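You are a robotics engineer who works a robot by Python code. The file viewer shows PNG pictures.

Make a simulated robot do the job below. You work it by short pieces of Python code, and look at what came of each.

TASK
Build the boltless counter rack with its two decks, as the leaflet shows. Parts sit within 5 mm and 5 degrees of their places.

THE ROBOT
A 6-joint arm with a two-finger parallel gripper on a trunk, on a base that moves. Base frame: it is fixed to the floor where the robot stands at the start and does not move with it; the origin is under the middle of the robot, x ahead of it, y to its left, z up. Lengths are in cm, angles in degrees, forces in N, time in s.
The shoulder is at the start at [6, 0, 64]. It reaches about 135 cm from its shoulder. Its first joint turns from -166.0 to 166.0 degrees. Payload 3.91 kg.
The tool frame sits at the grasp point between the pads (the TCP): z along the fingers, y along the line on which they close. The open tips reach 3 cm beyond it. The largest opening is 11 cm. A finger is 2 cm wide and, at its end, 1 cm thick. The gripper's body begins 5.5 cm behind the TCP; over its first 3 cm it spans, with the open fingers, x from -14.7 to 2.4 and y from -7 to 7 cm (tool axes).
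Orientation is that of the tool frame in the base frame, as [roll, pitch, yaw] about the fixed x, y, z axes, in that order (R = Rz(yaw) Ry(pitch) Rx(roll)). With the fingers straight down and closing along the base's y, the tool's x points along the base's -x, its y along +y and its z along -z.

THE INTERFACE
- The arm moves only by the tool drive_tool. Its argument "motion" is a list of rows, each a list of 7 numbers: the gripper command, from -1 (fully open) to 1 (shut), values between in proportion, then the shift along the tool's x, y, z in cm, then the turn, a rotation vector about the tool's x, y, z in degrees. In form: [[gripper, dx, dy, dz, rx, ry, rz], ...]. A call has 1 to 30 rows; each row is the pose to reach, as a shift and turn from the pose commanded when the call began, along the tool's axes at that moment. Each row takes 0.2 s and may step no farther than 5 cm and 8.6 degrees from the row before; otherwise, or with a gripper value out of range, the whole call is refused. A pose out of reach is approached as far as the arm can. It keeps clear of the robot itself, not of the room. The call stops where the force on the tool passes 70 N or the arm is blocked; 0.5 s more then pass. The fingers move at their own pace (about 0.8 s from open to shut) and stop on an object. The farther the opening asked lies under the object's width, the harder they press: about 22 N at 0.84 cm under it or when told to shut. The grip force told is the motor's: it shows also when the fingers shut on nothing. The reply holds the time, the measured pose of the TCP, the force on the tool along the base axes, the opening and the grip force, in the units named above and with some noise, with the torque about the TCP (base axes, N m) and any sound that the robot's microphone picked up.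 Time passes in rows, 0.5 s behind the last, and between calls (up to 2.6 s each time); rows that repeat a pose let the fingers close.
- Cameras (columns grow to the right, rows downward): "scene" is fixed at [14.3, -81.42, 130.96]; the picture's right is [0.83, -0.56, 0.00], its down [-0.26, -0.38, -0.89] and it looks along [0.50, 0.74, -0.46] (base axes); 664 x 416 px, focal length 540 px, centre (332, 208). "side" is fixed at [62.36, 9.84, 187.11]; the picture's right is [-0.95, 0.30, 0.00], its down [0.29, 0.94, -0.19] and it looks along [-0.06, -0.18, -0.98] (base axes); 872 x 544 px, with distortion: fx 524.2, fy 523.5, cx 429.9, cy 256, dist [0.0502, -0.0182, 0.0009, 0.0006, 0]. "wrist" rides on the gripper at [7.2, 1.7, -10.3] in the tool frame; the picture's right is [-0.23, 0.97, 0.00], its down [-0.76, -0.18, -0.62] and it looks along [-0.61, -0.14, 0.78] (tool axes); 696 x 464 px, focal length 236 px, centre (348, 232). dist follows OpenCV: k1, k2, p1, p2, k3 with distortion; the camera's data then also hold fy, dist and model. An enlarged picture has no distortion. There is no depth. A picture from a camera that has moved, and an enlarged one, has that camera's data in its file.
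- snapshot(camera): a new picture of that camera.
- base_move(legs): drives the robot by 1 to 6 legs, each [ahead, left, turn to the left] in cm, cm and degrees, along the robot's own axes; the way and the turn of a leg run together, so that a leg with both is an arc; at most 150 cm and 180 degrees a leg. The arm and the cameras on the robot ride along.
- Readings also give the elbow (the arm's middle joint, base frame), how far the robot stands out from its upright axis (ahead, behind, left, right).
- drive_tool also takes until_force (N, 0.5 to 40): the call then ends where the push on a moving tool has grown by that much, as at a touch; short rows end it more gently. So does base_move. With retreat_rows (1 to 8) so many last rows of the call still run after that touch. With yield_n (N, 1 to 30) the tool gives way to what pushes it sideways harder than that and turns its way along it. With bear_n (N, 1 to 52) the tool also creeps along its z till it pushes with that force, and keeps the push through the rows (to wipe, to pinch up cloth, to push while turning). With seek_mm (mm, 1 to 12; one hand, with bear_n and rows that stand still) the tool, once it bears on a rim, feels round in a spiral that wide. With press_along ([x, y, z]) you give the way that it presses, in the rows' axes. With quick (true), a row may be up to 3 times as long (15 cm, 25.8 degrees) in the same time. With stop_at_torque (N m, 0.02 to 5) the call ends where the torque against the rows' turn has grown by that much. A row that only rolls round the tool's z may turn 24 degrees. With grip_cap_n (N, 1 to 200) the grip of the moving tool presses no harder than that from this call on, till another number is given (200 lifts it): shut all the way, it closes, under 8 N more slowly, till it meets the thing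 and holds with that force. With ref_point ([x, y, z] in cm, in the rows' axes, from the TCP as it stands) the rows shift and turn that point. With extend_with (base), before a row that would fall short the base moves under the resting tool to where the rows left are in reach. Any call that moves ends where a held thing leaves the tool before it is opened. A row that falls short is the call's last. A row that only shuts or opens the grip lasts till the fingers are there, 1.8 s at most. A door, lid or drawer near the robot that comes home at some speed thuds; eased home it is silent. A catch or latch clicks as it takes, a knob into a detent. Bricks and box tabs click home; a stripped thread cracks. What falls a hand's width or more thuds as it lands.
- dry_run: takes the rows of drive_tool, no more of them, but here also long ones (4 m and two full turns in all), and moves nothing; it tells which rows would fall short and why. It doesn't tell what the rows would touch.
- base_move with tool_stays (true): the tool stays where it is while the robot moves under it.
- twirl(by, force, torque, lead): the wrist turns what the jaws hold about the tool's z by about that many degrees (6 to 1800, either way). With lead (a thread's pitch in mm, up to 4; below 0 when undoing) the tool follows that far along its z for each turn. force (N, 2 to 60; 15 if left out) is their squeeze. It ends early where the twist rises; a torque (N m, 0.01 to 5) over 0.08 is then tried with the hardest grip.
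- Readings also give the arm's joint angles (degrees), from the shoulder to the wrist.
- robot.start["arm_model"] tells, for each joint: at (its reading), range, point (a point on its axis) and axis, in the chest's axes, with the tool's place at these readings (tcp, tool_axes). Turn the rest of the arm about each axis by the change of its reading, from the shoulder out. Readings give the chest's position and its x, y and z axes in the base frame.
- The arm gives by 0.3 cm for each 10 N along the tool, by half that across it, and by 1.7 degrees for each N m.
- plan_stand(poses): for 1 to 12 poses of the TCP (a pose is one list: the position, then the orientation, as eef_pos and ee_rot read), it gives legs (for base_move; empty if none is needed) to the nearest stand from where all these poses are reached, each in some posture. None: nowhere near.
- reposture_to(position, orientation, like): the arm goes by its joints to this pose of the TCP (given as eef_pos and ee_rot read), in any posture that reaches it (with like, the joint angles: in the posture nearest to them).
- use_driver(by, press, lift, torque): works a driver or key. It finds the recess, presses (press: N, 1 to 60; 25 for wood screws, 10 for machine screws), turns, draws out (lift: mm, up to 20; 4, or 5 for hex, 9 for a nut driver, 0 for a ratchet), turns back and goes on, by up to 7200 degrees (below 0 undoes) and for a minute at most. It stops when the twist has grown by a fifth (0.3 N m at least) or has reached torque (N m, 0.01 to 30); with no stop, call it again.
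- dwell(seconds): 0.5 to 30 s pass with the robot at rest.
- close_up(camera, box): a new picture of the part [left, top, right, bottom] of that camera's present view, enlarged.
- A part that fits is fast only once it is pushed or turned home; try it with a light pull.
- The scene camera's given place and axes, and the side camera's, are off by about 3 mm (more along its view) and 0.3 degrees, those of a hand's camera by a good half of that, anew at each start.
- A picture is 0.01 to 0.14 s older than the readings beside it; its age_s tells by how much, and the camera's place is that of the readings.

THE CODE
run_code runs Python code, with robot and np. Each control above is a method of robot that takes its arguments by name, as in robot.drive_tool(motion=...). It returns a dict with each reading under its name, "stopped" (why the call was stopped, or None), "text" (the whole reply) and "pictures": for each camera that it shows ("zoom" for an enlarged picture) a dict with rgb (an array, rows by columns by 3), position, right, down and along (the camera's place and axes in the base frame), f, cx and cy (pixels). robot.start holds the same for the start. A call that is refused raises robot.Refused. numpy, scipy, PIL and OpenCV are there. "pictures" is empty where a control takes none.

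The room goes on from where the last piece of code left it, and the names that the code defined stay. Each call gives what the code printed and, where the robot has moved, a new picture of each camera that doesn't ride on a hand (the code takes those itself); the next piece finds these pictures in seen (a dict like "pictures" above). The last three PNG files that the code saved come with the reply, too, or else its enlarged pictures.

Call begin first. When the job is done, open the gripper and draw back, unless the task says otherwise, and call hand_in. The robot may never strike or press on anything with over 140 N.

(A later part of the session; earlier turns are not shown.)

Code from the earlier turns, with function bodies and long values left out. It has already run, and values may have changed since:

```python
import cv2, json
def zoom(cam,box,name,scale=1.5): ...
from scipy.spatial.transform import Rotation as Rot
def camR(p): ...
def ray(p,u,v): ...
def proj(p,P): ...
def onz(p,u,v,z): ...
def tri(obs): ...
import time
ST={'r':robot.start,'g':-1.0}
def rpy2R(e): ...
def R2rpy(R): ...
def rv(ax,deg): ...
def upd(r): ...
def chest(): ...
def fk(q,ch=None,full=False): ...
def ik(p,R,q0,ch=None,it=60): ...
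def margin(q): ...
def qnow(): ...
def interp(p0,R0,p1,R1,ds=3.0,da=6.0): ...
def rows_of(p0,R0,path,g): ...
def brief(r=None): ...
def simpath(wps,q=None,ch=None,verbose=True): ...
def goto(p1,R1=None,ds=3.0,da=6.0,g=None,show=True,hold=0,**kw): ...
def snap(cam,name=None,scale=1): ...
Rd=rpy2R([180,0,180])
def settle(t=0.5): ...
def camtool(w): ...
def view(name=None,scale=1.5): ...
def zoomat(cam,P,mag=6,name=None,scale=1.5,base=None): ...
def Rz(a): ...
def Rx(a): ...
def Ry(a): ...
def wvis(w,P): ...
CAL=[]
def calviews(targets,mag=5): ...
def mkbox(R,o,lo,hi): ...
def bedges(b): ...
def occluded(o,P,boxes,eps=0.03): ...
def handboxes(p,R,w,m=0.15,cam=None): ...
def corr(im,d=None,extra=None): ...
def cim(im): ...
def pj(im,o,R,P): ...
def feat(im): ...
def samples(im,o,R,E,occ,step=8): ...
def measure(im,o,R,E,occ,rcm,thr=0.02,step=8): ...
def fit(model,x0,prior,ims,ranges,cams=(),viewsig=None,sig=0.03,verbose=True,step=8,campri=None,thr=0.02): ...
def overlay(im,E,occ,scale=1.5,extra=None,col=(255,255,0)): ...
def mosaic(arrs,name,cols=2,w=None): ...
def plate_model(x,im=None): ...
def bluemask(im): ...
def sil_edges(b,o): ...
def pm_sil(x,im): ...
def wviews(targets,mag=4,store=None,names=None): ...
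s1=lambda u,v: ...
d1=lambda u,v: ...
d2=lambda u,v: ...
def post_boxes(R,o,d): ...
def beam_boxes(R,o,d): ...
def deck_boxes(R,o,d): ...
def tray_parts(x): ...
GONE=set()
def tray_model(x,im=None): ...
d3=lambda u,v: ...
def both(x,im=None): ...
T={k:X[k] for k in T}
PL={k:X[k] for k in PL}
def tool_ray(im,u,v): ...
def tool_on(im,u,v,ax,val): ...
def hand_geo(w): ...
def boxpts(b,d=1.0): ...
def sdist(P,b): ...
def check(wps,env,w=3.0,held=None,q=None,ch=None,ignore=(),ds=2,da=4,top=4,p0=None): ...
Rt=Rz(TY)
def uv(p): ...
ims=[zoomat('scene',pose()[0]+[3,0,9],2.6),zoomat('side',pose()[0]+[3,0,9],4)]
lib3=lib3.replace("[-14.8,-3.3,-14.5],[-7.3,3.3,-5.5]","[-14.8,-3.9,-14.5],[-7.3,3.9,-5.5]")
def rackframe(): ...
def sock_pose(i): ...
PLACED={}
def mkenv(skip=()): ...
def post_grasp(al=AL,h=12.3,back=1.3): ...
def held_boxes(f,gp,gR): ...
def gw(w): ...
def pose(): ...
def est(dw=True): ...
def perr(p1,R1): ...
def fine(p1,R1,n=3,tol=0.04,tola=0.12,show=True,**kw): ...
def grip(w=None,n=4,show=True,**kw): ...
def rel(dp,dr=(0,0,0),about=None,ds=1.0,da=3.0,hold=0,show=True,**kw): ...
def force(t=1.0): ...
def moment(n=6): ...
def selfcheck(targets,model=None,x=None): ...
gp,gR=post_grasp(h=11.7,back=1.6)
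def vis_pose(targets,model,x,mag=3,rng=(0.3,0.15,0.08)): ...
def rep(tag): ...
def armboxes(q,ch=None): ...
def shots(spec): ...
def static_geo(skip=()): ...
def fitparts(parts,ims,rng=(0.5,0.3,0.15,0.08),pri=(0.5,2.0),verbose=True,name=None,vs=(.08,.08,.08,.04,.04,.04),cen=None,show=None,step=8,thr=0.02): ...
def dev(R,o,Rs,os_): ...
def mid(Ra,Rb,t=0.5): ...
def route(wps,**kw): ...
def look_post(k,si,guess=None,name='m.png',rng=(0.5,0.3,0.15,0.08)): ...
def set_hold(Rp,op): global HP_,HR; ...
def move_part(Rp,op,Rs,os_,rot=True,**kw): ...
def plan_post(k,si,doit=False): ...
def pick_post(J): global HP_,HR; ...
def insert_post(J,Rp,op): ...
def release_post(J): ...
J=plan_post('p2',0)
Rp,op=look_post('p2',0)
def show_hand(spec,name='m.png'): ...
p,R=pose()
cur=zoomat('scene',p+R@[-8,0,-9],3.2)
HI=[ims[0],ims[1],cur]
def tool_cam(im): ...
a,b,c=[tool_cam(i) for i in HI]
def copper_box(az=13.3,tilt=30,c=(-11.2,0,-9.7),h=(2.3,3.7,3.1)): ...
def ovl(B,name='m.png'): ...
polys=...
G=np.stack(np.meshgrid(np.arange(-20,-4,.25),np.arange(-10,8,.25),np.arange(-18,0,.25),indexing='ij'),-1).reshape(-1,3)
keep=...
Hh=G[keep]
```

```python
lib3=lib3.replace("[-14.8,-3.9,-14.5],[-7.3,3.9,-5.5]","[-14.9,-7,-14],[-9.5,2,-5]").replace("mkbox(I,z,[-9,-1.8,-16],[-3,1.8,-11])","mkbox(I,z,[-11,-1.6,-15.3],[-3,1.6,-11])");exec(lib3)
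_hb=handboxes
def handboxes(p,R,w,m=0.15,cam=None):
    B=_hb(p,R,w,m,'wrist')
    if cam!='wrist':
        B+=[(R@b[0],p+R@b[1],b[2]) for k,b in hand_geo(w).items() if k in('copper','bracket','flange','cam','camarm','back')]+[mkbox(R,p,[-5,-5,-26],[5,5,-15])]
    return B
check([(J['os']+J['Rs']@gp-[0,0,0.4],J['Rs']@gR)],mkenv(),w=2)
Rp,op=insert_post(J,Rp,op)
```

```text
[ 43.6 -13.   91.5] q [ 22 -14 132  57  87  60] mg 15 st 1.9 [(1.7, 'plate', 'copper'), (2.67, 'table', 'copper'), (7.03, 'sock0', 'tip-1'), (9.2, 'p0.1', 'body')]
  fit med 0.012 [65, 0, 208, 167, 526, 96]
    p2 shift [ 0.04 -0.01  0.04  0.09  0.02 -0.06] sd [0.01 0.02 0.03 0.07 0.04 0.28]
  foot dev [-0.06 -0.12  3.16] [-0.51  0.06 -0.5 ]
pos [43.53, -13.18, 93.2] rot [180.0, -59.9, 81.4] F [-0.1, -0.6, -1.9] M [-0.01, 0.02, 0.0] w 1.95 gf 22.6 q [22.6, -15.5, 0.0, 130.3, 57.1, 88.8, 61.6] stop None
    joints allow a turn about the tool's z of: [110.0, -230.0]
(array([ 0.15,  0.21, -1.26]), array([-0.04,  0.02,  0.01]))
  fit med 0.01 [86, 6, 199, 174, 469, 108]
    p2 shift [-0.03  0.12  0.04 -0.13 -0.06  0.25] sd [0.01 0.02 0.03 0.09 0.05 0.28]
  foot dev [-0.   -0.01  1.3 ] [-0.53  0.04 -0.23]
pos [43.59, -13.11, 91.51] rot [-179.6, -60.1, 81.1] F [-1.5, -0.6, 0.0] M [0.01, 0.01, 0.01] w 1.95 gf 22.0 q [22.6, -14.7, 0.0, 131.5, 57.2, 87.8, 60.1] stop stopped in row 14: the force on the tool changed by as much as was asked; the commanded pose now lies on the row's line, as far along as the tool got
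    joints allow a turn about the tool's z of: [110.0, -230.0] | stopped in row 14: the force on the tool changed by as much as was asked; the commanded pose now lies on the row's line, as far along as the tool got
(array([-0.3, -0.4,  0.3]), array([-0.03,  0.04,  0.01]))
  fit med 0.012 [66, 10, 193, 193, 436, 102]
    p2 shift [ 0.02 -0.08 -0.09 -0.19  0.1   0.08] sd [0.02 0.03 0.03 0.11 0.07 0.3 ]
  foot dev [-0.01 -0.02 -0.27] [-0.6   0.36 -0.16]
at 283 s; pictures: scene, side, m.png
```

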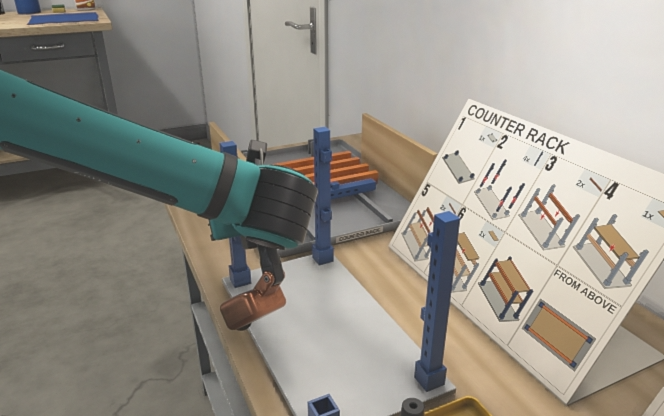

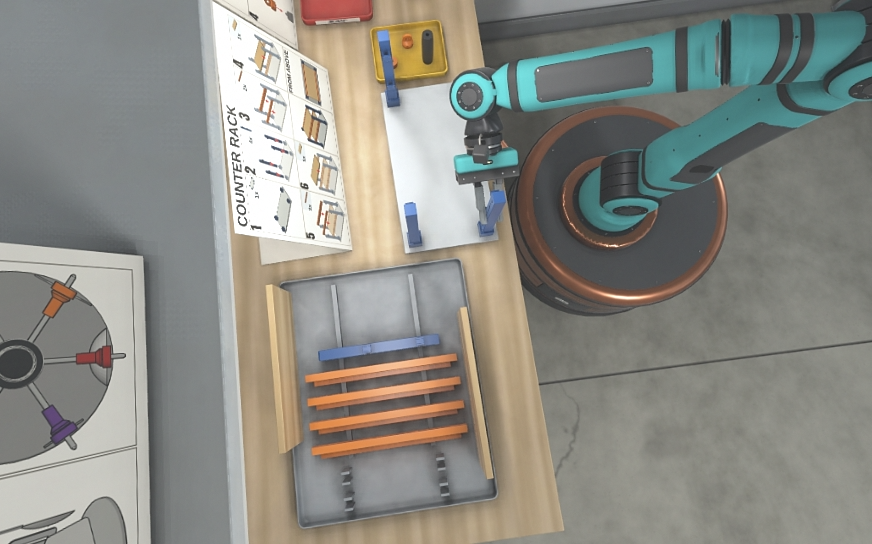

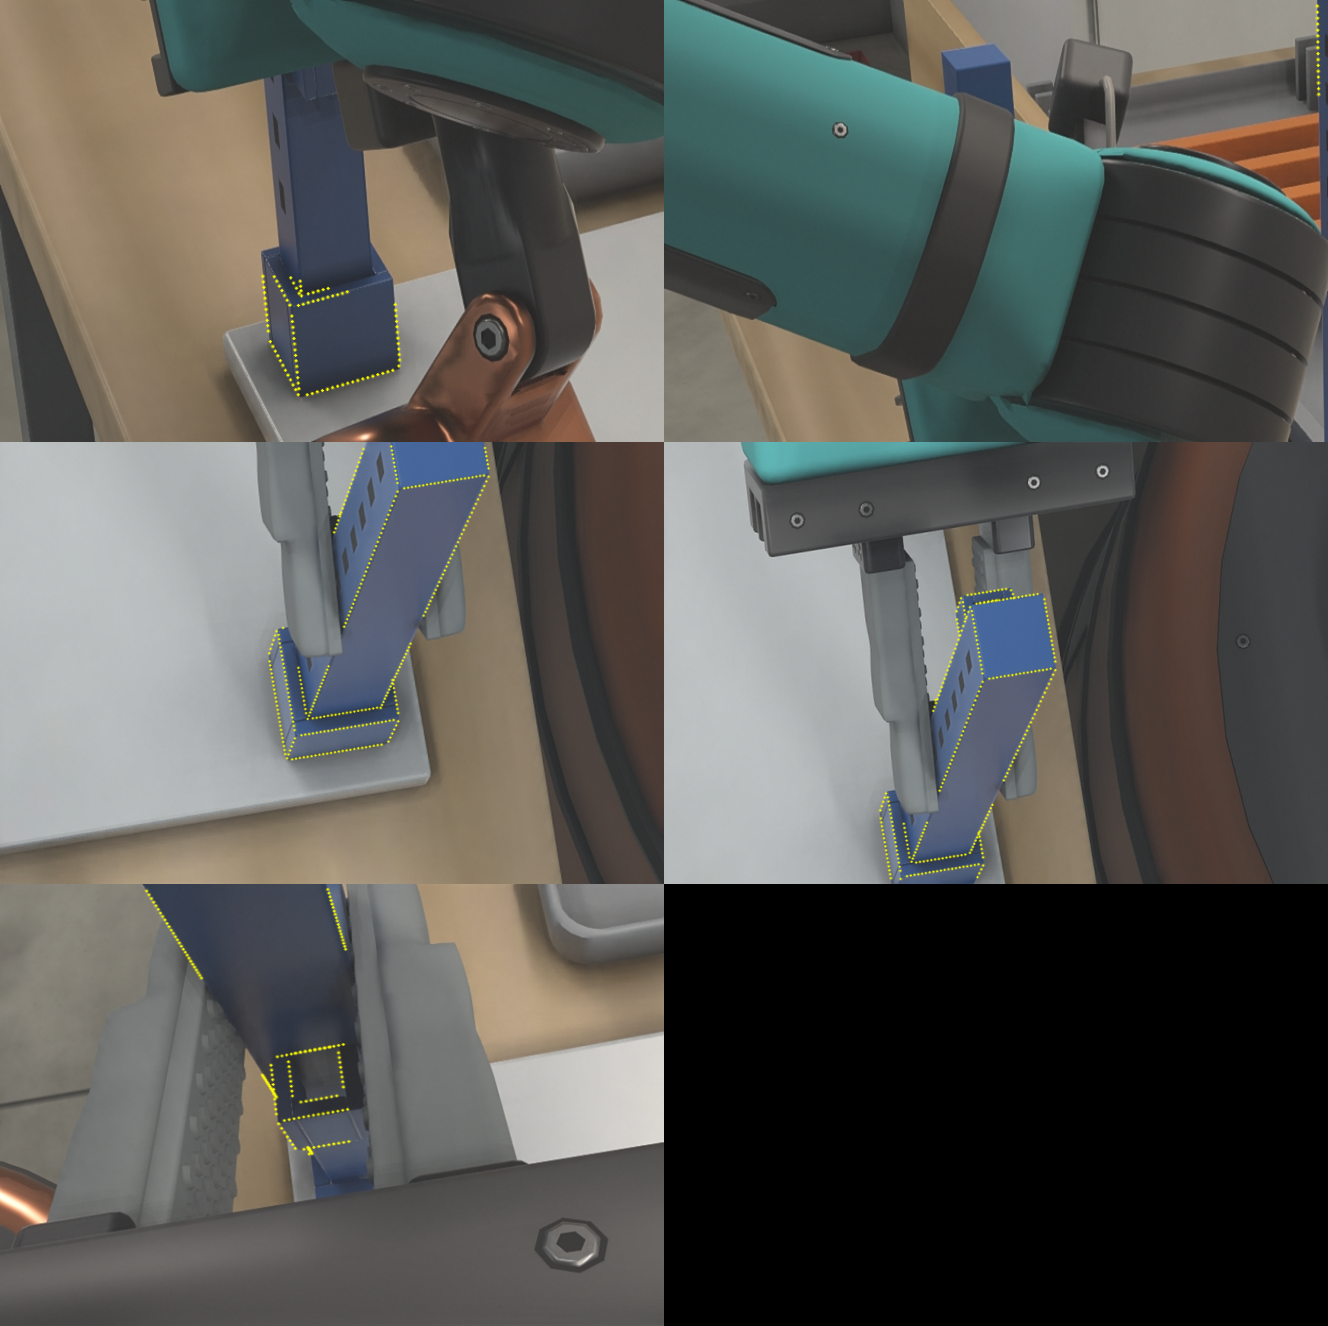

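```python
release_post(J)
Rs,os_=sock_pose(0);PLACED['p2']=(Rs,os_-[0,0,0.28],post_boxes)
J=plan_post('p3',3)
```

```text
pos [43.45, -13.6, 111.02] rot [-179.3, -60.0, 81.0] F [0.5, 0.7, -0.4] M [-0.02, 0.03, 0.0] w 4.97 gf 0.0 q [23.3, -18.5, 0.0, 113.7, 58.3, 100.2, 78.1] stop None
    joints allow a turn about the tool's z of: [90.0, -250.0]
  fit med 0.012 [256, 361, 237, 222, 159, 51]
    p2 shift [ 0.    0.02  0.01  0.01  0.07 -0.69] sd [0.01 0.03 0.02 0.11 0.06 0.28]
  foot dev [-0.    0.03 -0.27] [ 0.01  0.07 -0.69]
  [ 43.5 -13.6 117. ] q [ 23 -18 107  59 103  84] mg 12 st 2.2 [(7.31, 'p2.0', 'tip1'), (10.41, 'p2.1', 'tip1'), (13.78, 'p0.0', 'tip1'), (15.8, 'p1.0', 'copper')]
  [ 67.6   5.4 114. ] q [-16   3  80   6  81  51] mg 13 st 2.7 [(9.13, 'p0.0', 'copper'), (10.44, 'p2.0', 'tip-1'), (11.25, 'p0.1', 'copper'), (11.88, 'p2.1', 'copper')]
  [ 71.6   5.4 100.3] q [-21   3  97 -18  55  37] mg 37 st 3.1 [(11.85, 'd0.0', 'cam'), (13.14, 'p2.0', 'arm39'), (14.86, 'p0.0', 'body'), (15.43, 'b0.0', 'tip1')]
  [71.6  5.4 86.9] q [-21   6 108 -22  42  44] mg 39 st 1.9 [(1.94, 'd0.0', 'cam'), (2.22, 'b0.0', 'tip1'), (4.01, 'b0.1', 'tip1'), (5.3, 'trayfloor', 'tip-1')]
  [71.6  5.4 82.3] q [-21   7 112 -25  37  47] mg 35 st 1.5 [(0.41, 'b0.0', 'fin1'), (0.7, 'trayfloor', 'tip-1'), (0.9, 'table', 'tip-1'), (1.11, 'd0.0', 'cam')]
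  [ 71.6   5.4 108.3] q [-21   3  89 -17  63  35] mg 37 st 2.2 [(1.11, 'd0.0', 'cam'), (1.31, 'b0.0', 'tip1'), (2.7, 'trayfloor', 'tip-1'), (2.8, 'b0.1', 'tip1')]
  [ 65.6   5.4 117. ] q [-24   9  71 -19 104  -5] mg 11 st 3.4 [(15.23, 'd1.0', 'held'), (15.53, 'd0.0', 'held'), (17.53, 'p2.0', 'arm37'), (17.57, 'p0.0', 'body')]
  [ 52.5 -18.3 120. ] q [-11  -5  88 -41 111 -56] mg 3 st 3.8 [(4.29, 'p0.0', 'held'), (7.4, 'p0.1', 'held'), (12.45, 'p2.0', 'held'), (13.85, 'p2.1', 'held')]
  [ 39.4 -42.  119.5] q [ 13 -19 105 -60  87 -96] mg 5 st 3.0 [(6.47, 'p0.0', 'held'), (8.75, 'p0.1', 'held'), (10.09, 'p2.0', 'copper'), (11.79, 'p1.0', 'held')]
  [ 39.4 -42.   97.1] q [ 13 -17 128 -63  76 -74] mg 19 st 2.1 [(2.75, 'sock3', 'held'), (5.29, 'p2.1', 'arm51'), (5.42, 'p2.0', 'arm51'), (5.5, 'plate', 'held')]
at 296 s; pictures: scene, side, w.png
```

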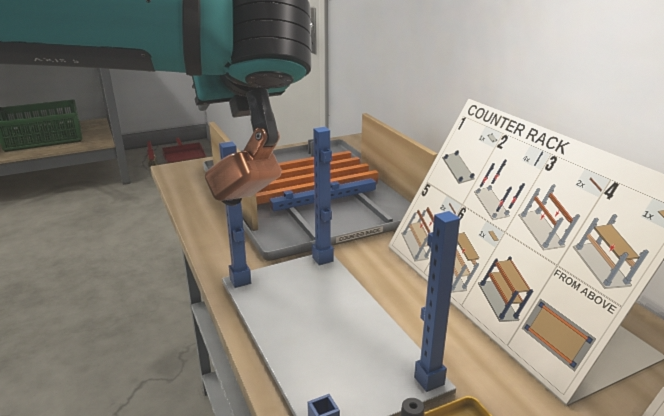

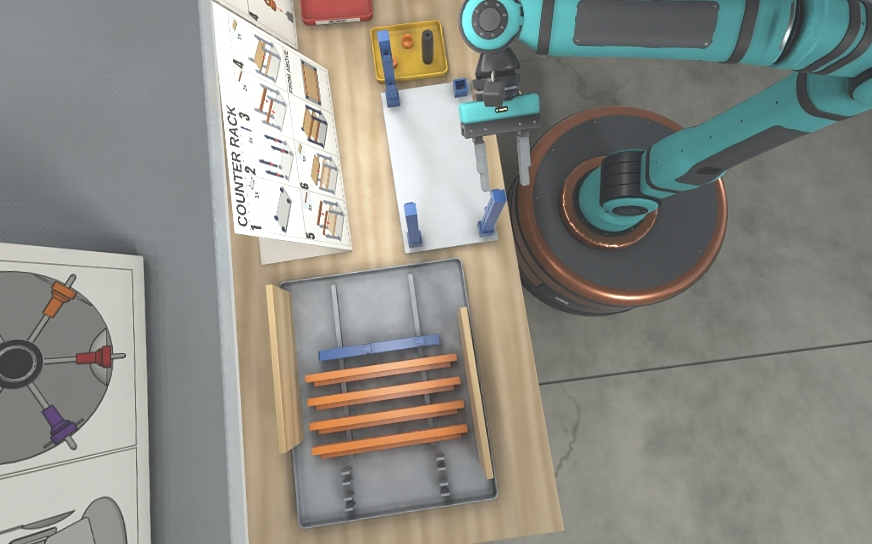

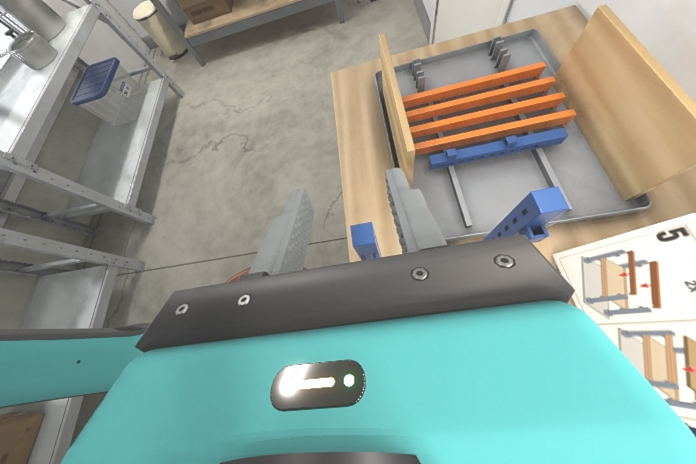

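```python
R2=J['Rs']@gR
J['b'][2]=(np.array([55.,-14,120.5]),mid(J['Rg'],R2,0.92))
check(J['a']+[(J['P'],J['Rg'])]+J['b'],mkenv(skip=('p3',)),w=2,held=held_boxes(post_boxes,gp,gR),top=2)
pick_post(J)
r=route(J['b'],ds=2,da=5)
Rp,op=look_post('p3',3)
```

```text
[ 43.5 -13.6 117. ] q [ 23 -18 107  59 103  84] mg 12 st 2.2 [(-0.68, 'p2.0', 'held'), (0.46, 'p2.1', 'held')]
  [ 67.6   5.4 114. ] q [-16   3  80   6  81  51] mg 13 st 2.7 [(1.16, 'p2.0', 'held'), (3.49, 'p0.0', 'held')]
  [ 71.6   5.4 100.3] q [-21   3  97 -18  55  37] mg 37 st 3.1 [(7.43, 'd0.0', 'held'), (7.82, 'd1.0', 'held')]
  [71.6  5.4 86.9] q [-21   6 108 -22  42  44] mg 39 st 1.9 [(1.94, 'd0.0', 'cam'), (2.39, 'b0.0', 'tip1')]
  [71.6  5.4 82.3] q [-21   7 112 -25  37  47] mg 35 st 1.5 [(0.7, 'trayfloor', 'tip-1'), (0.76, 'b0.0', 'fin1')]
  [ 71.6   5.4 108.3] q [-21   3  89 -17  63  35] mg 37 st 2.2 [(1.11, 'd0.0', 'cam'), (1.31, 'b0.0', 'tip1')]
  [ 65.6   5.4 117. ] q [-24   9  71 -19 104  -5] mg 11 st 3.4 [(15.23, 'd1.0', 'held'), (15.53, 'd0.0', 'held')]
  [ 55.  -14.  120.5] q [-18  -1  87 -53 116 -70] mg -2 st 4.2 [(4.34, 'p0.0', 'held'), (7.72, 'p0.1', 'held')]
  [ 39.4 -42.  119.5] q [ 13 -19 105 -60  87 -96] mg 1 st 2.5 [(5.22, 'p0.0', 'held'), (8.12, 'p2.0', 'copper')]
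  [ 39.4 -42.   97.1] q [ 13 -17 128 -63  76 -74] mg 19 st 2.1 [(2.75, 'sock3', 'held'), (5.29, 'p2.1', 'arm51')]
pos [71.78, 5.37, 86.79] rot [179.7, 30.0, 170.6] F [0.5, -0.4, 0.5] M [-0.03, 0.03, -0.01] w 2.78 gf 0.0 q [-21.0, 5.1, 0.0, 108.6, -22.2, 41.6, 43.8] stop None
    joints allow a turn about the tool's z of: [130.0, -210.0]
above [0.36 0.1  4.48] [ 0.19 -0.07 -0.06]
above [-0.    0.13  3.31] [ 0.2  -0.1  -0.06]
at [-0.13  0.02 -0.03] [ 0.08 -0.1  -0.08]
pos [71.3, 5.27, 82.28] rot [179.9, 30.0, 170.6] F [-0.9, -0.2, 1.5] M [0.06, 0.2, 0.05] w 1.98 gf 22.1 q [-21.0, 6.4, 0.0, 112.1, -24.5, 37.3, 46.9] stop None
    mean force: [0.0, -0.17, 0.73] | joints allow a turn about the tool's z of: [120.0, -220.0]
pos [71.27, 5.26, 86.38] rot [179.8, 30.0, 170.6] F [-0.8, -0.2, -0.7] M [-0.02, 0.0, 0.0] w 1.98 gf 22.1 q [-21.0, 4.8, 0.0, 109.5, -22.4, 41.2, 44.2] stop None
    joints allow a turn about the tool's z of: [120.0, -210.0]
load [ 0.05 -0.13 -1.29]
pos [39.13, -42.09, 97.01] rot [-180.0, -60.3, -98.2] F [0.3, -0.2, -1.0] M [0.04, 0.04, -0.02] w 1.98 gf 21.7 q [13.6, -18.0, 0.0, 128.1, -63.2, 75.4, -74.7] stop None
    joints allow a turn about the tool's z of: [240.0, -90.0]
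  fit med 0.01 [230, 152, 0, 180, 243, 121]
    p3 shift [ 0.04 -0.01 -0.04  0.07  0.02  0.24] sd [0.01 0.02 0.03 0.1  0.05 0.25]
  foot dev [-0.03 -0.19  5.1 ] [-0.21  0.07  0.5 ]
at 330 s; pictures: scene, side, m.png
```

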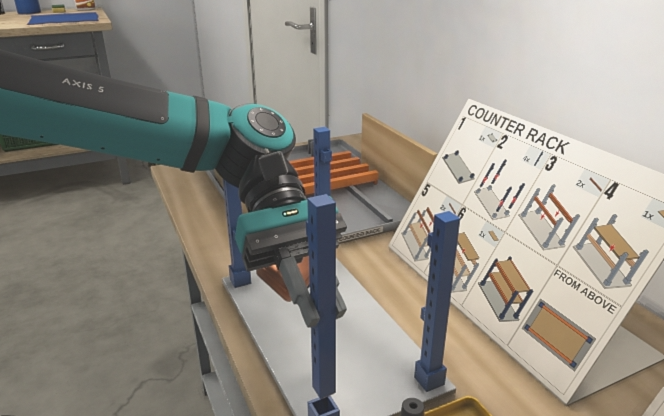

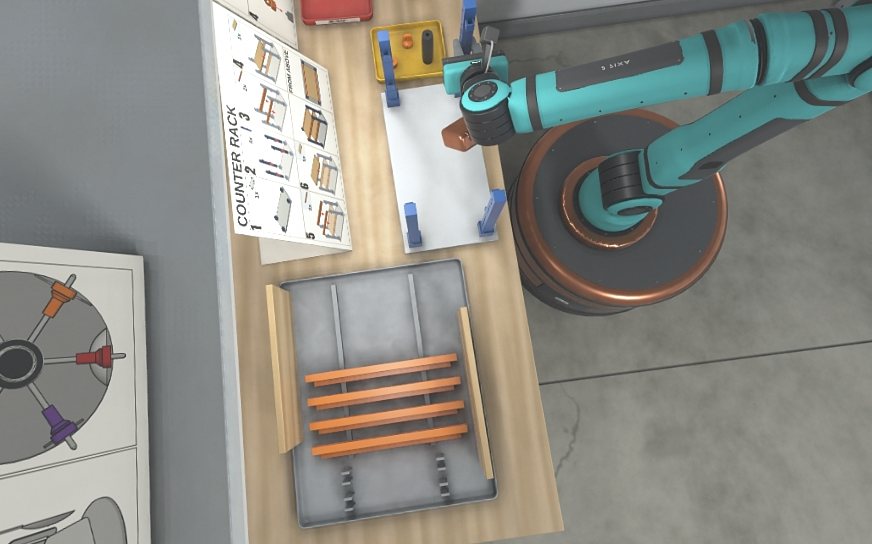

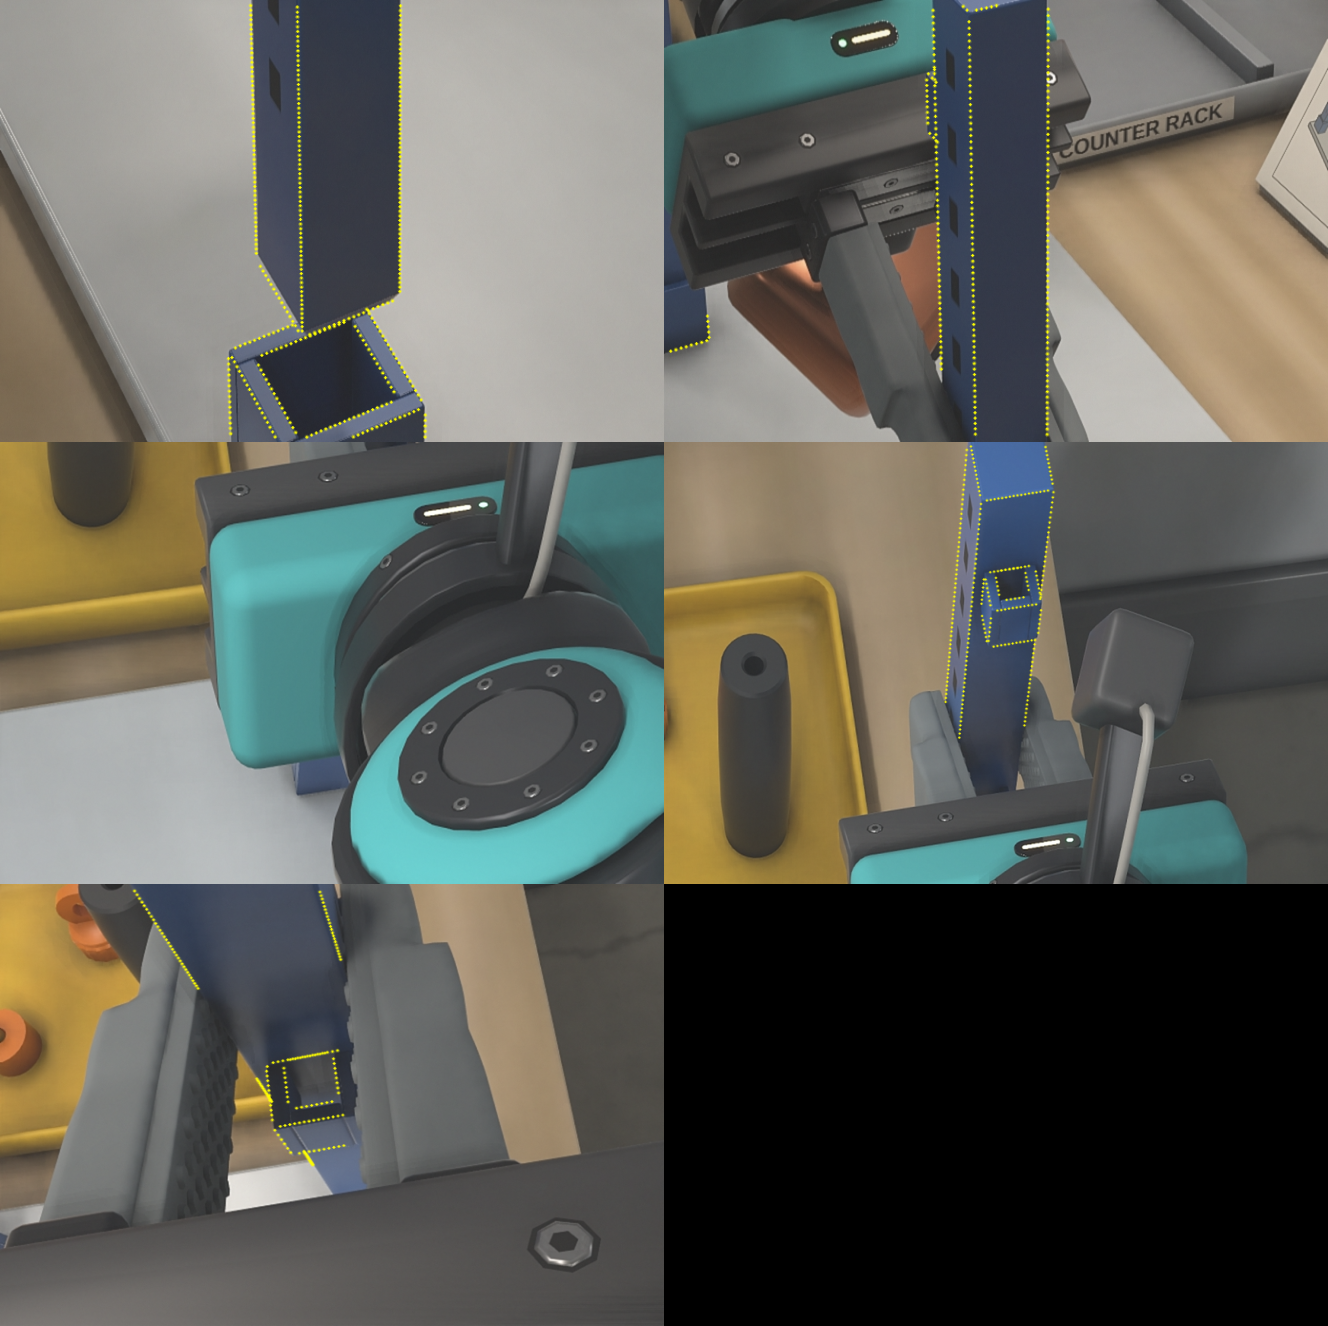

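```python
Rp,op=insert_post(J,Rp,op)
```

```text
fit med 0.01 [228, 147, 1, 201, 245, 113]
    p3 shift [-0.1   0.03 -0.01  0.01  0.03 -0.08] sd [0.01 0.02 0.02 0.08 0.05 0.25]
  foot dev [0.03 0.03 3.18] [-0.16  0.04  0.42]
pos [39.4, -41.92, 93.22] rot [179.9, -60.2, -98.0] F [-0.1, 0.4, -1.0] M [0.02, 0.04, 0.04] w 1.98 gf 21.9 q [13.4, -16.6, 0.0, 131.2, -64.2, 73.7, -70.5] stop None
    joints allow a turn about the tool's z of: [240.0, -100.0]
(array([-0.12,  0.08, -1.58]), array([0.01, 0.01, 0.01]))
  fit med 0.009 [200, 145, 10, 198, 248, 107]
    p3 shift [ 0.12  0.08 -0.    0.35  0.07 -0.1 ] sd [0.01 0.03 0.02 0.1  0.05 0.24]
  foot dev [0.02 0.03 1.3 ] [0.12 0.09 0.37]
pos [39.27, -41.89, 91.76] rot [-179.8, -60.3, -98.1] F [1.2, -1.2, 0.0] M [-0.11, -0.04, 0.01] w 1.98 gf 22.1 q [13.2, -16.1, 0.0, 132.6, -64.9, 73.0, -68.5] stop stopped in row 14: the force on the tool changed by as much as was asked; the commanded pose now lies on the row's line, as far along as the tool got
    joints allow a turn about the tool's z of: [240.0, -100.0] | stopped in row 14: the force on the tool changed by as much as was asked; the commanded pose now lies on the row's line, as far along as the tool got
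(array([ 0.44, -0.99,  0.33]), array([-0.08, -0.04,  0.  ]))
  fit med 0.009 [181, 145, 23, 191, 258, 109]
    p3 shift [-0.05 -0.02 -0.08  0.13  0.    0.  ] sd [0.01 0.03 0.02 0.11 0.05 0.24]
  foot dev [-0.03  0.06 -0.23] [0.02 0.02 0.4 ]
at 343 s; pictures: scene, side, m.png
```

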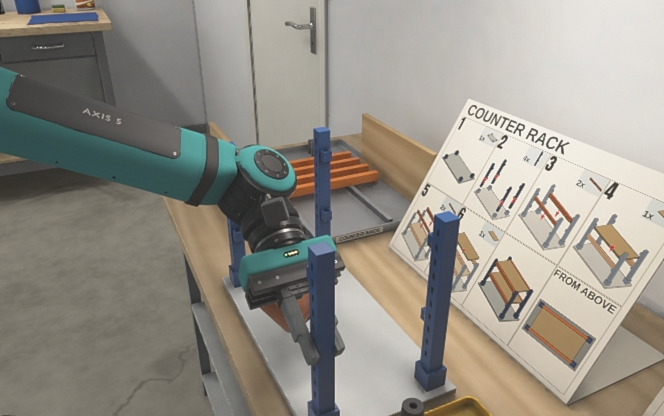

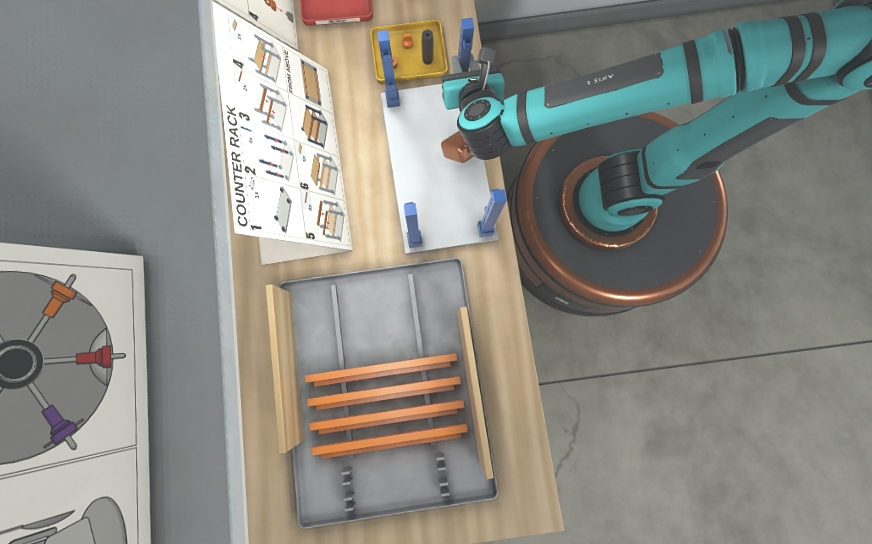

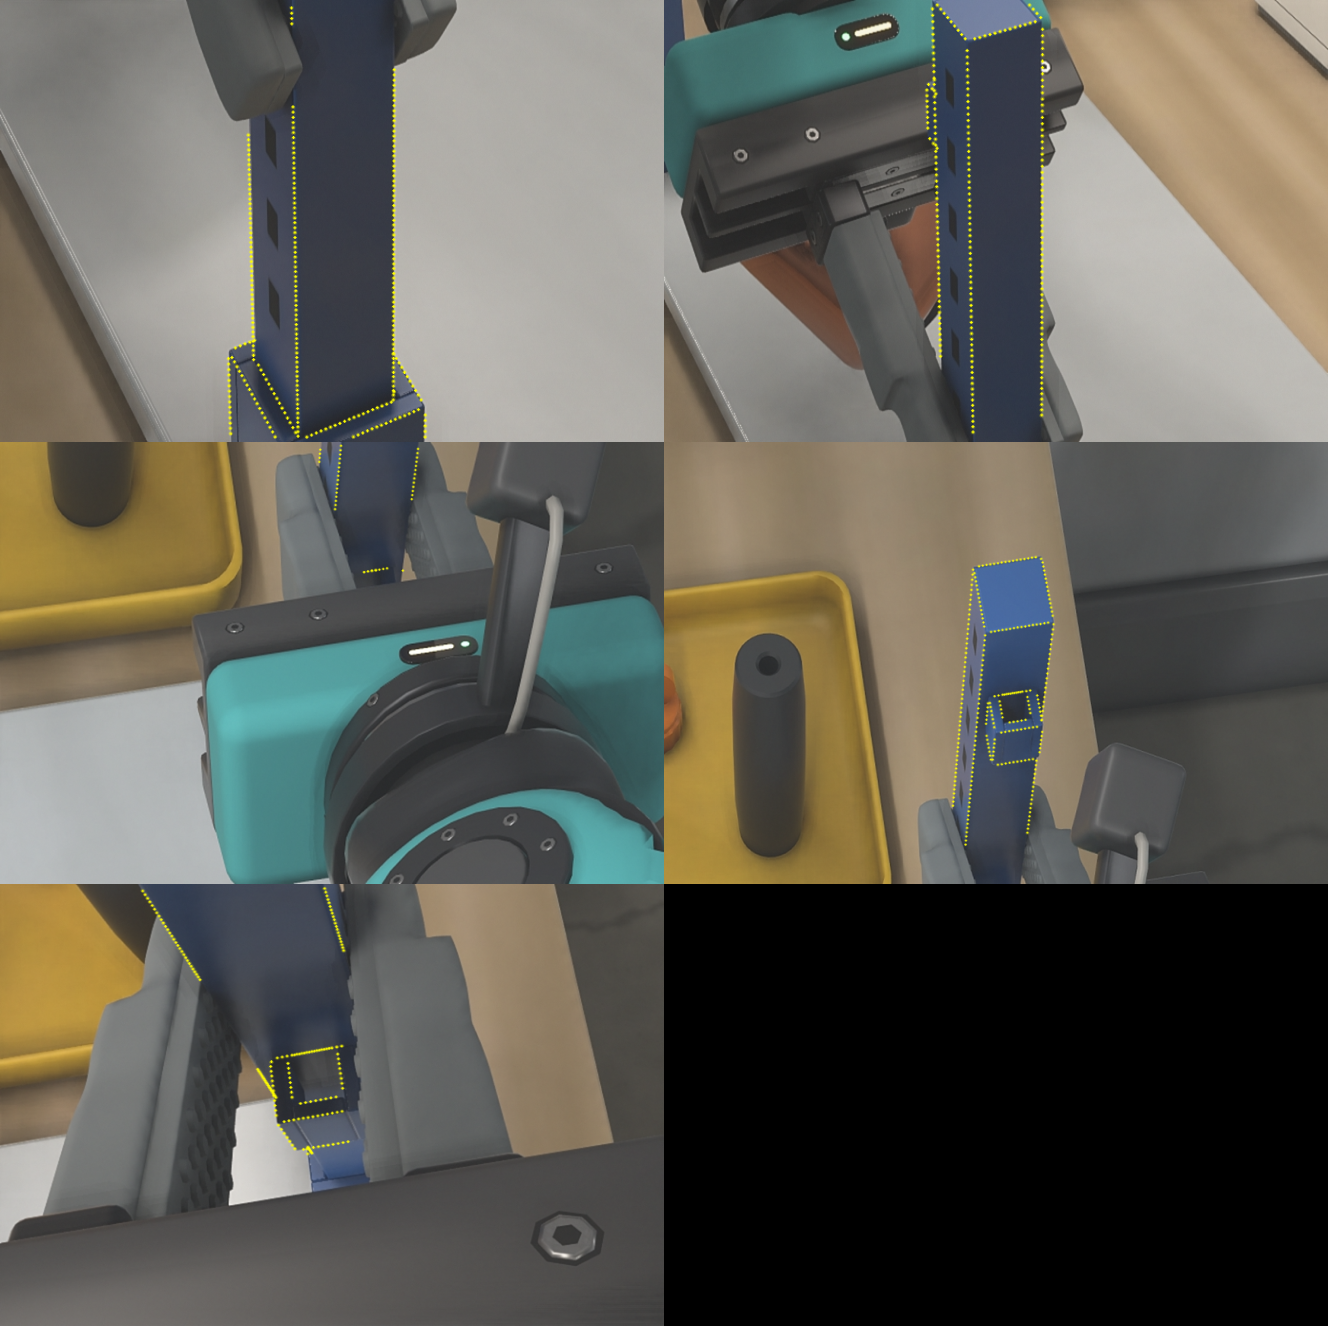

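```python
release_post(J)
for k,si in (('p0',1),('p1',2),('p2',0),('p3',3)):
    Rs,os_=sock_pose(si);PLACED[k]=(Rs,os_-[0,0,0.27],post_boxes)
OFF=2.0
bgp=np.array([-OFF,0,2.9-1.1]);bgR=Rd.copy()
R,o,f=tray_parts(T)['b0'];P=o+R@bgp;Rg=R@bgR
p,Rn=pose()
wps=[(p+[0,0,5],Rn),(np.array([46,-32,116.]),Rt@Rz(-90)@Rd@Ry(-10)),(np.array([54,-25,113.]),Rt@Rz(-45)@Rd),(np.array([66,5,112.]),Rg),(P+[0,0,14],Rg),(P,Rg)]
check(wps,mkenv(skip=('b0',)),w=2.6)
```

```text
pos [39.45, -41.43, 110.9] rot [-179.5, -59.9, -98.5] F [-1.1, 0.3, 0.5] M [0.01, 0.02, 0.0] w 4.96 gf 0.0 q [12.6, -19.9, 0.0, 114.7, -60.2, 83.5, -88.0] stop None
    joints allow a turn about the tool's z of: [260.0, -80.0]
  fit med 0.008 [222, 201, 39, 11, 26, 34]
    p3 shift [-0.01  0.05 -0.1  -0.79  0.34 -0.6 ] sd [0.03 0.06 0.04 0.27 0.12 0.33]
  foot dev [-0.06 -0.06 -0.38] [-0.78  0.35 -0.6 ]
  [ 39.6 -41.3 116. ] q [ 12 -19 109 -60  86 -92] mg 29 st 2.0 [(6.99, 'p3.0', 'tip1'), (10.0, 'p2.0', 'copper'), (10.07, 'p3.1', 'tip1'), (10.48, 'p2.1', 'copper')]
  [ 46. -32. 116.] q [  17  -12   93  -10   98 -279] mg -107 st 4.9 [(9.36, 'p2.0', 'copper'), (10.02, 'p3.0', 'tip-1'), (10.91, 'p2.1', 'copper'), (12.75, 'p3.1', 'tip-1')]
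  [ 54. -25. 113.] q [  11   -7   91    0   96 -317] mg -145 st 3.2 [(10.84, 'p0.0', 'tip1'), (12.26, 'p0.1', 'tip1'), (14.38, 'p3.0', 'tip-1'), (15.14, 'p1.0', 'copper')]
  [ 66.   5. 112.] q [ -18    7   77    0   96 -333] mg -161 st 2.1 [(6.24, 'p0.0', 'tip-1'), (9.34, 'p0.1', 'tip-1'), (13.21, 'p2.0', 'tip-1'), (14.93, 'p2.1', 'tip-1')]
  [70.5  9.7 97.7] q [ -20   12   86    0   82 -330] mg -160 st 1.8 [(11.5, 'd1.0', 'copper'), (12.15, 'p2.0', 'arm35'), (12.98, 'b1.0', 'tip1'), (13.77, 'd0.0', 'tip-1')]
  [70.5  9.7 83.7] q [ -20   14   98    0   68 -330] mg -158 st 2.0 [(1.48, 'b1.0', 'tip1'), (2.19, 'trayfloor', 'tip-1'), (2.39, 'table', 'tip-1'), (2.91, 'b1.1', 'tip1')]
at 355 s; pictures: scene, side, w.png
```

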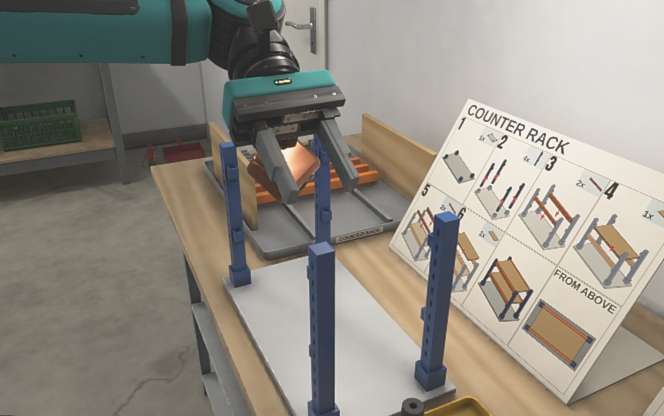

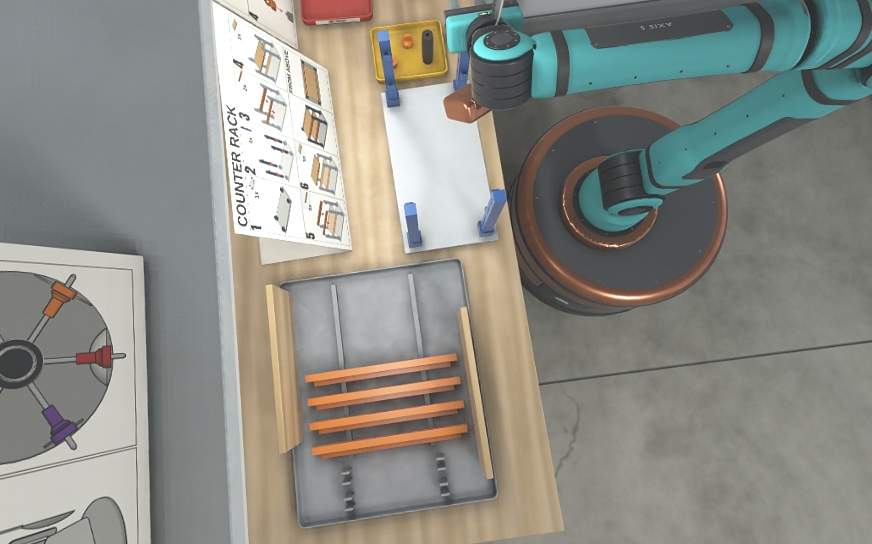

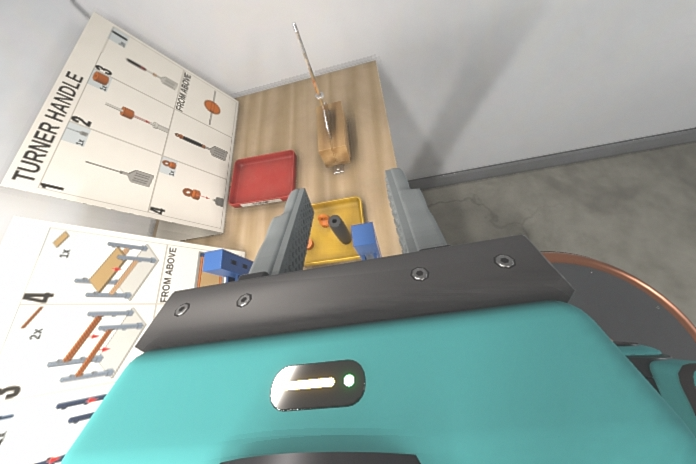

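```python
wps=[(p+[0,0,5],Rn),(np.array([48,-36,113.]),Rt@Rz(90)@Rd),(np.array([50,-24,112.]),Rt@Rz(70)@Rd),(np.array([54,-30,112.]),Rt@Rd),(np.array([50,-22,112.]),Rt@Rz(-70)@Rd),(np.array([55,-18,112.]),Rt@Rd),(np.array([66,5,112.]),Rg),(P+[0,0,14],Rg),(P,Rg)]
check(wps,mkenv(skip=('b0',)),w=5);
```

```text
[ 39.6 -41.3 116. ] q [ 12 -19 109 -60  86 -92] mg 29 st 2.0 [(7.11, 'p3.0', 'tip1'), (10.0, 'p2.0', 'copper'), (10.19, 'p3.1', 'tip1'), (10.48, 'p2.1', 'copper')]
  [ 48. -36. 113.] q [  25   -9   93    0   96 -106] mg 19 st 3.8 [(8.92, 'p3.0', 'tip1'), (9.74, 'p1.0', 'tip-1'), (11.38, 'p3.1', 'tip1'), (11.57, 'p1.1', 'tip-1')]
  [ 50. -24. 112.] q [ 11 -11  96   0  95 -71] mg 19 st 5.0 [(10.75, 'p2.0', 'tip1'), (10.81, 'p1.0', 'tip-1'), (11.22, 'p3.0', 'tip1'), (12.02, 'p2.1', 'tip1')]
  [ 54. -30. 112.] q [16 -6 91  0 95 -7] mg 20 st 3.6 [(10.99, 'p2.0', 'tip1'), (12.14, 'p0.0', 'tip1'), (12.24, 'p2.1', 'tip1'), (12.27, 'p1.0', 'tip-1')]
  [ 50. -22. 112.] q [  8 -11  96   0  95  71] mg 20 st 4.4 [(9.15, 'p0.0', 'tip1'), (10.73, 'p2.0', 'tip-1'), (10.8, 'p0.1', 'tip1'), (11.94, 'p2.1', 'tip-1')]
  [ 55. -18. 112.] q [ 3 -7 92  0 95  6] mg 20 st 3.6 [(5.8, 'p0.0', 'tip1'), (8.84, 'p0.1', 'tip1'), (10.8, 'p2.0', 'tip-1'), (12.01, 'p2.1', 'tip-1')]
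  [ 66.   5. 112.] q [-18   7  77   0  96  27] mg 19 st 2.0 [(5.71, 'p0.0', 'tip-1'), (8.75, 'p0.1', 'tip-1'), (12.07, 'p2.0', 'tip1'), (14.01, 'p2.1', 'tip1')]
  [70.5  9.7 97.7] q [-20  12  86   0  82  30] mg 21 st 1.8 [(11.5, 'd1.0', 'copper'), (12.15, 'p2.0', 'arm35'), (12.9, 'b1.0', 'tip1'), (13.76, 'b2.0', 'tip1')]
  [70.5  9.7 83.7] q [-20  14  98   0  68  30] mg 35 st 2.0 [(0.28, 'b1.0', 'tip1'), (1.71, 'b1.1', 'tip1'), (2.19, 'trayfloor', 'tip-1'), (2.39, 'table', 'tip-1')]
at 355 s; pictures: none, as the robot has not moved
```

```python
PV=[]
def post_pts(zs):
    return [PLACED[k][1]+PLACED[k][0]@[0,0.5,z] for k in('p0','p1','p2','p3') for z in zs]
for i,(p_,R_) in enumerate(wps[:7]):
    r=goto(p_,R_,show=False,ds=2.5);assert not r['stopped']
    if 1<=i<=5:
        est();w=ST['wimg'];PV+=shots([('wrist',Pt,4) for Pt in post_pts([22,11,2]) if wvis(w,Pt)])
goto([66,20,112],Rg,show=False)
PV+=shots([('scene',Pt,5) for Pt in post_pts([21,11,3])]+[('side',Pt,8) for Pt in post_pts([20,4])])
print(len(PV))
def allposts(x,im=None):
    E,O=plate_model(x);E=[E]
    for j,k in enumerate(('p0','p1','p2','p3')):
        R,o,f=PLACED[k];d=np.array([x['%s_%d'%(k,i)] for i in range(6)])
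        e,b=f(Rot.from_rotvec(np.radians(Rt@d[3:])).as_matrix()@R,o+Rt@d[:3],x);E.append(e);O+=b
    if im is not None and not im.get('post'): return both(x)
    return np.concatenate(E),O
for im in PV: im['post']=True
cache={}
def allp(x,im):
    key=(id(x),bool(im.get('post')))
    if key not in cache:
        if len(cache)>4: cache.clear()
        cache[key]=(x,allposts(x,im))
    return cache[key][1]
allp.per_im=True
X=dict(T);X.update(PL);pr={}
for k in('p0','p1','p2','p3'):
    for i in range(6): X['%s_%d'%(k,i)]=0.;pr['%s_%d'%(k,i)]=[.1,.1,.1,.5,.5,1.5][i]
pr.update({k:.1 for k in('a','t1','t2','pw','pwi','ph','po','poi','Lx','Ly','so','si','hs','x','y','z','yaw')})
G0=set(GONE);GONE.clear()
t=time.time()
X=fit(allp,X,pr,PV+CAL,[0.2,0.12,0.08],step=12,viewsig=[.04]*3+[.025]*3,cams=('scene','side','wrist'))
GONE.update(G0);print(time.time()-t)
E,O=allposts(X)
mosaic([overlay(im,E,O,1,fit.vv.get((im['cam'],im['vid']))) for im in PV[0:12:2]+PV[-20:-8:2]],'m.png',3,460)
```

```text
61
n 12815 of 13089 med 0.01 p0_0=0.02(0.02) p0_1=-0.02(0.02) p0_2=-0.02(0.02) p0_3=-0.01(0.04) p0_4=0.03(0.03) p0_5=-0.50(0.16) p1_0=-0.00(0.02) p1_1=0.01(0.02) p1_2=-0.04(0.02) p1_3=0.02(0.04) p1_4=0.02(0.03) p1_5=0.47(0.15) p2_0=0.00(0.02) p2_1=-0.02(0.02) p2_2=-0.03(0.02) p2_3=0.02(0.04) p2_4=0.01(0.03) p2_5=-0.17(0.18) p3_0=0.00(0.02) p3_1=0.05(0.03) p3_2=-0.02(0.03) p3_3=0.02(0.04) p3_4=0.02(0.03) p3_5=0.19(0.14) a=2.00(0.00) t1=3.02(0.01) t2=13.54(0.02) pw=1.44(0.01) pwi=0.88(0.01) ph=1.57(0.01) po=1.16(0.00) poi=0.89(0.01) Lx=15.03(0.01) Ly=32.07(0.03) so=2.85(0.00) si=2.08(0.01) hs=2.73(0.01) x=48.93(0.01) y=-28.58(0.01) z=82.08(0.02) yaw=-8.25(0.04)
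scene [ 0.1  -0.17  0.41 -0.13  0.08  0.11]
side [-0.1   0.03 -0.44 -0.02 -0.11 -0.09]
wrist [ 0.01  0.16 -0.42  0.08 -0.01 -0.09]
28.60119915008545
at 379 s; pictures: scene, side, m.png
```

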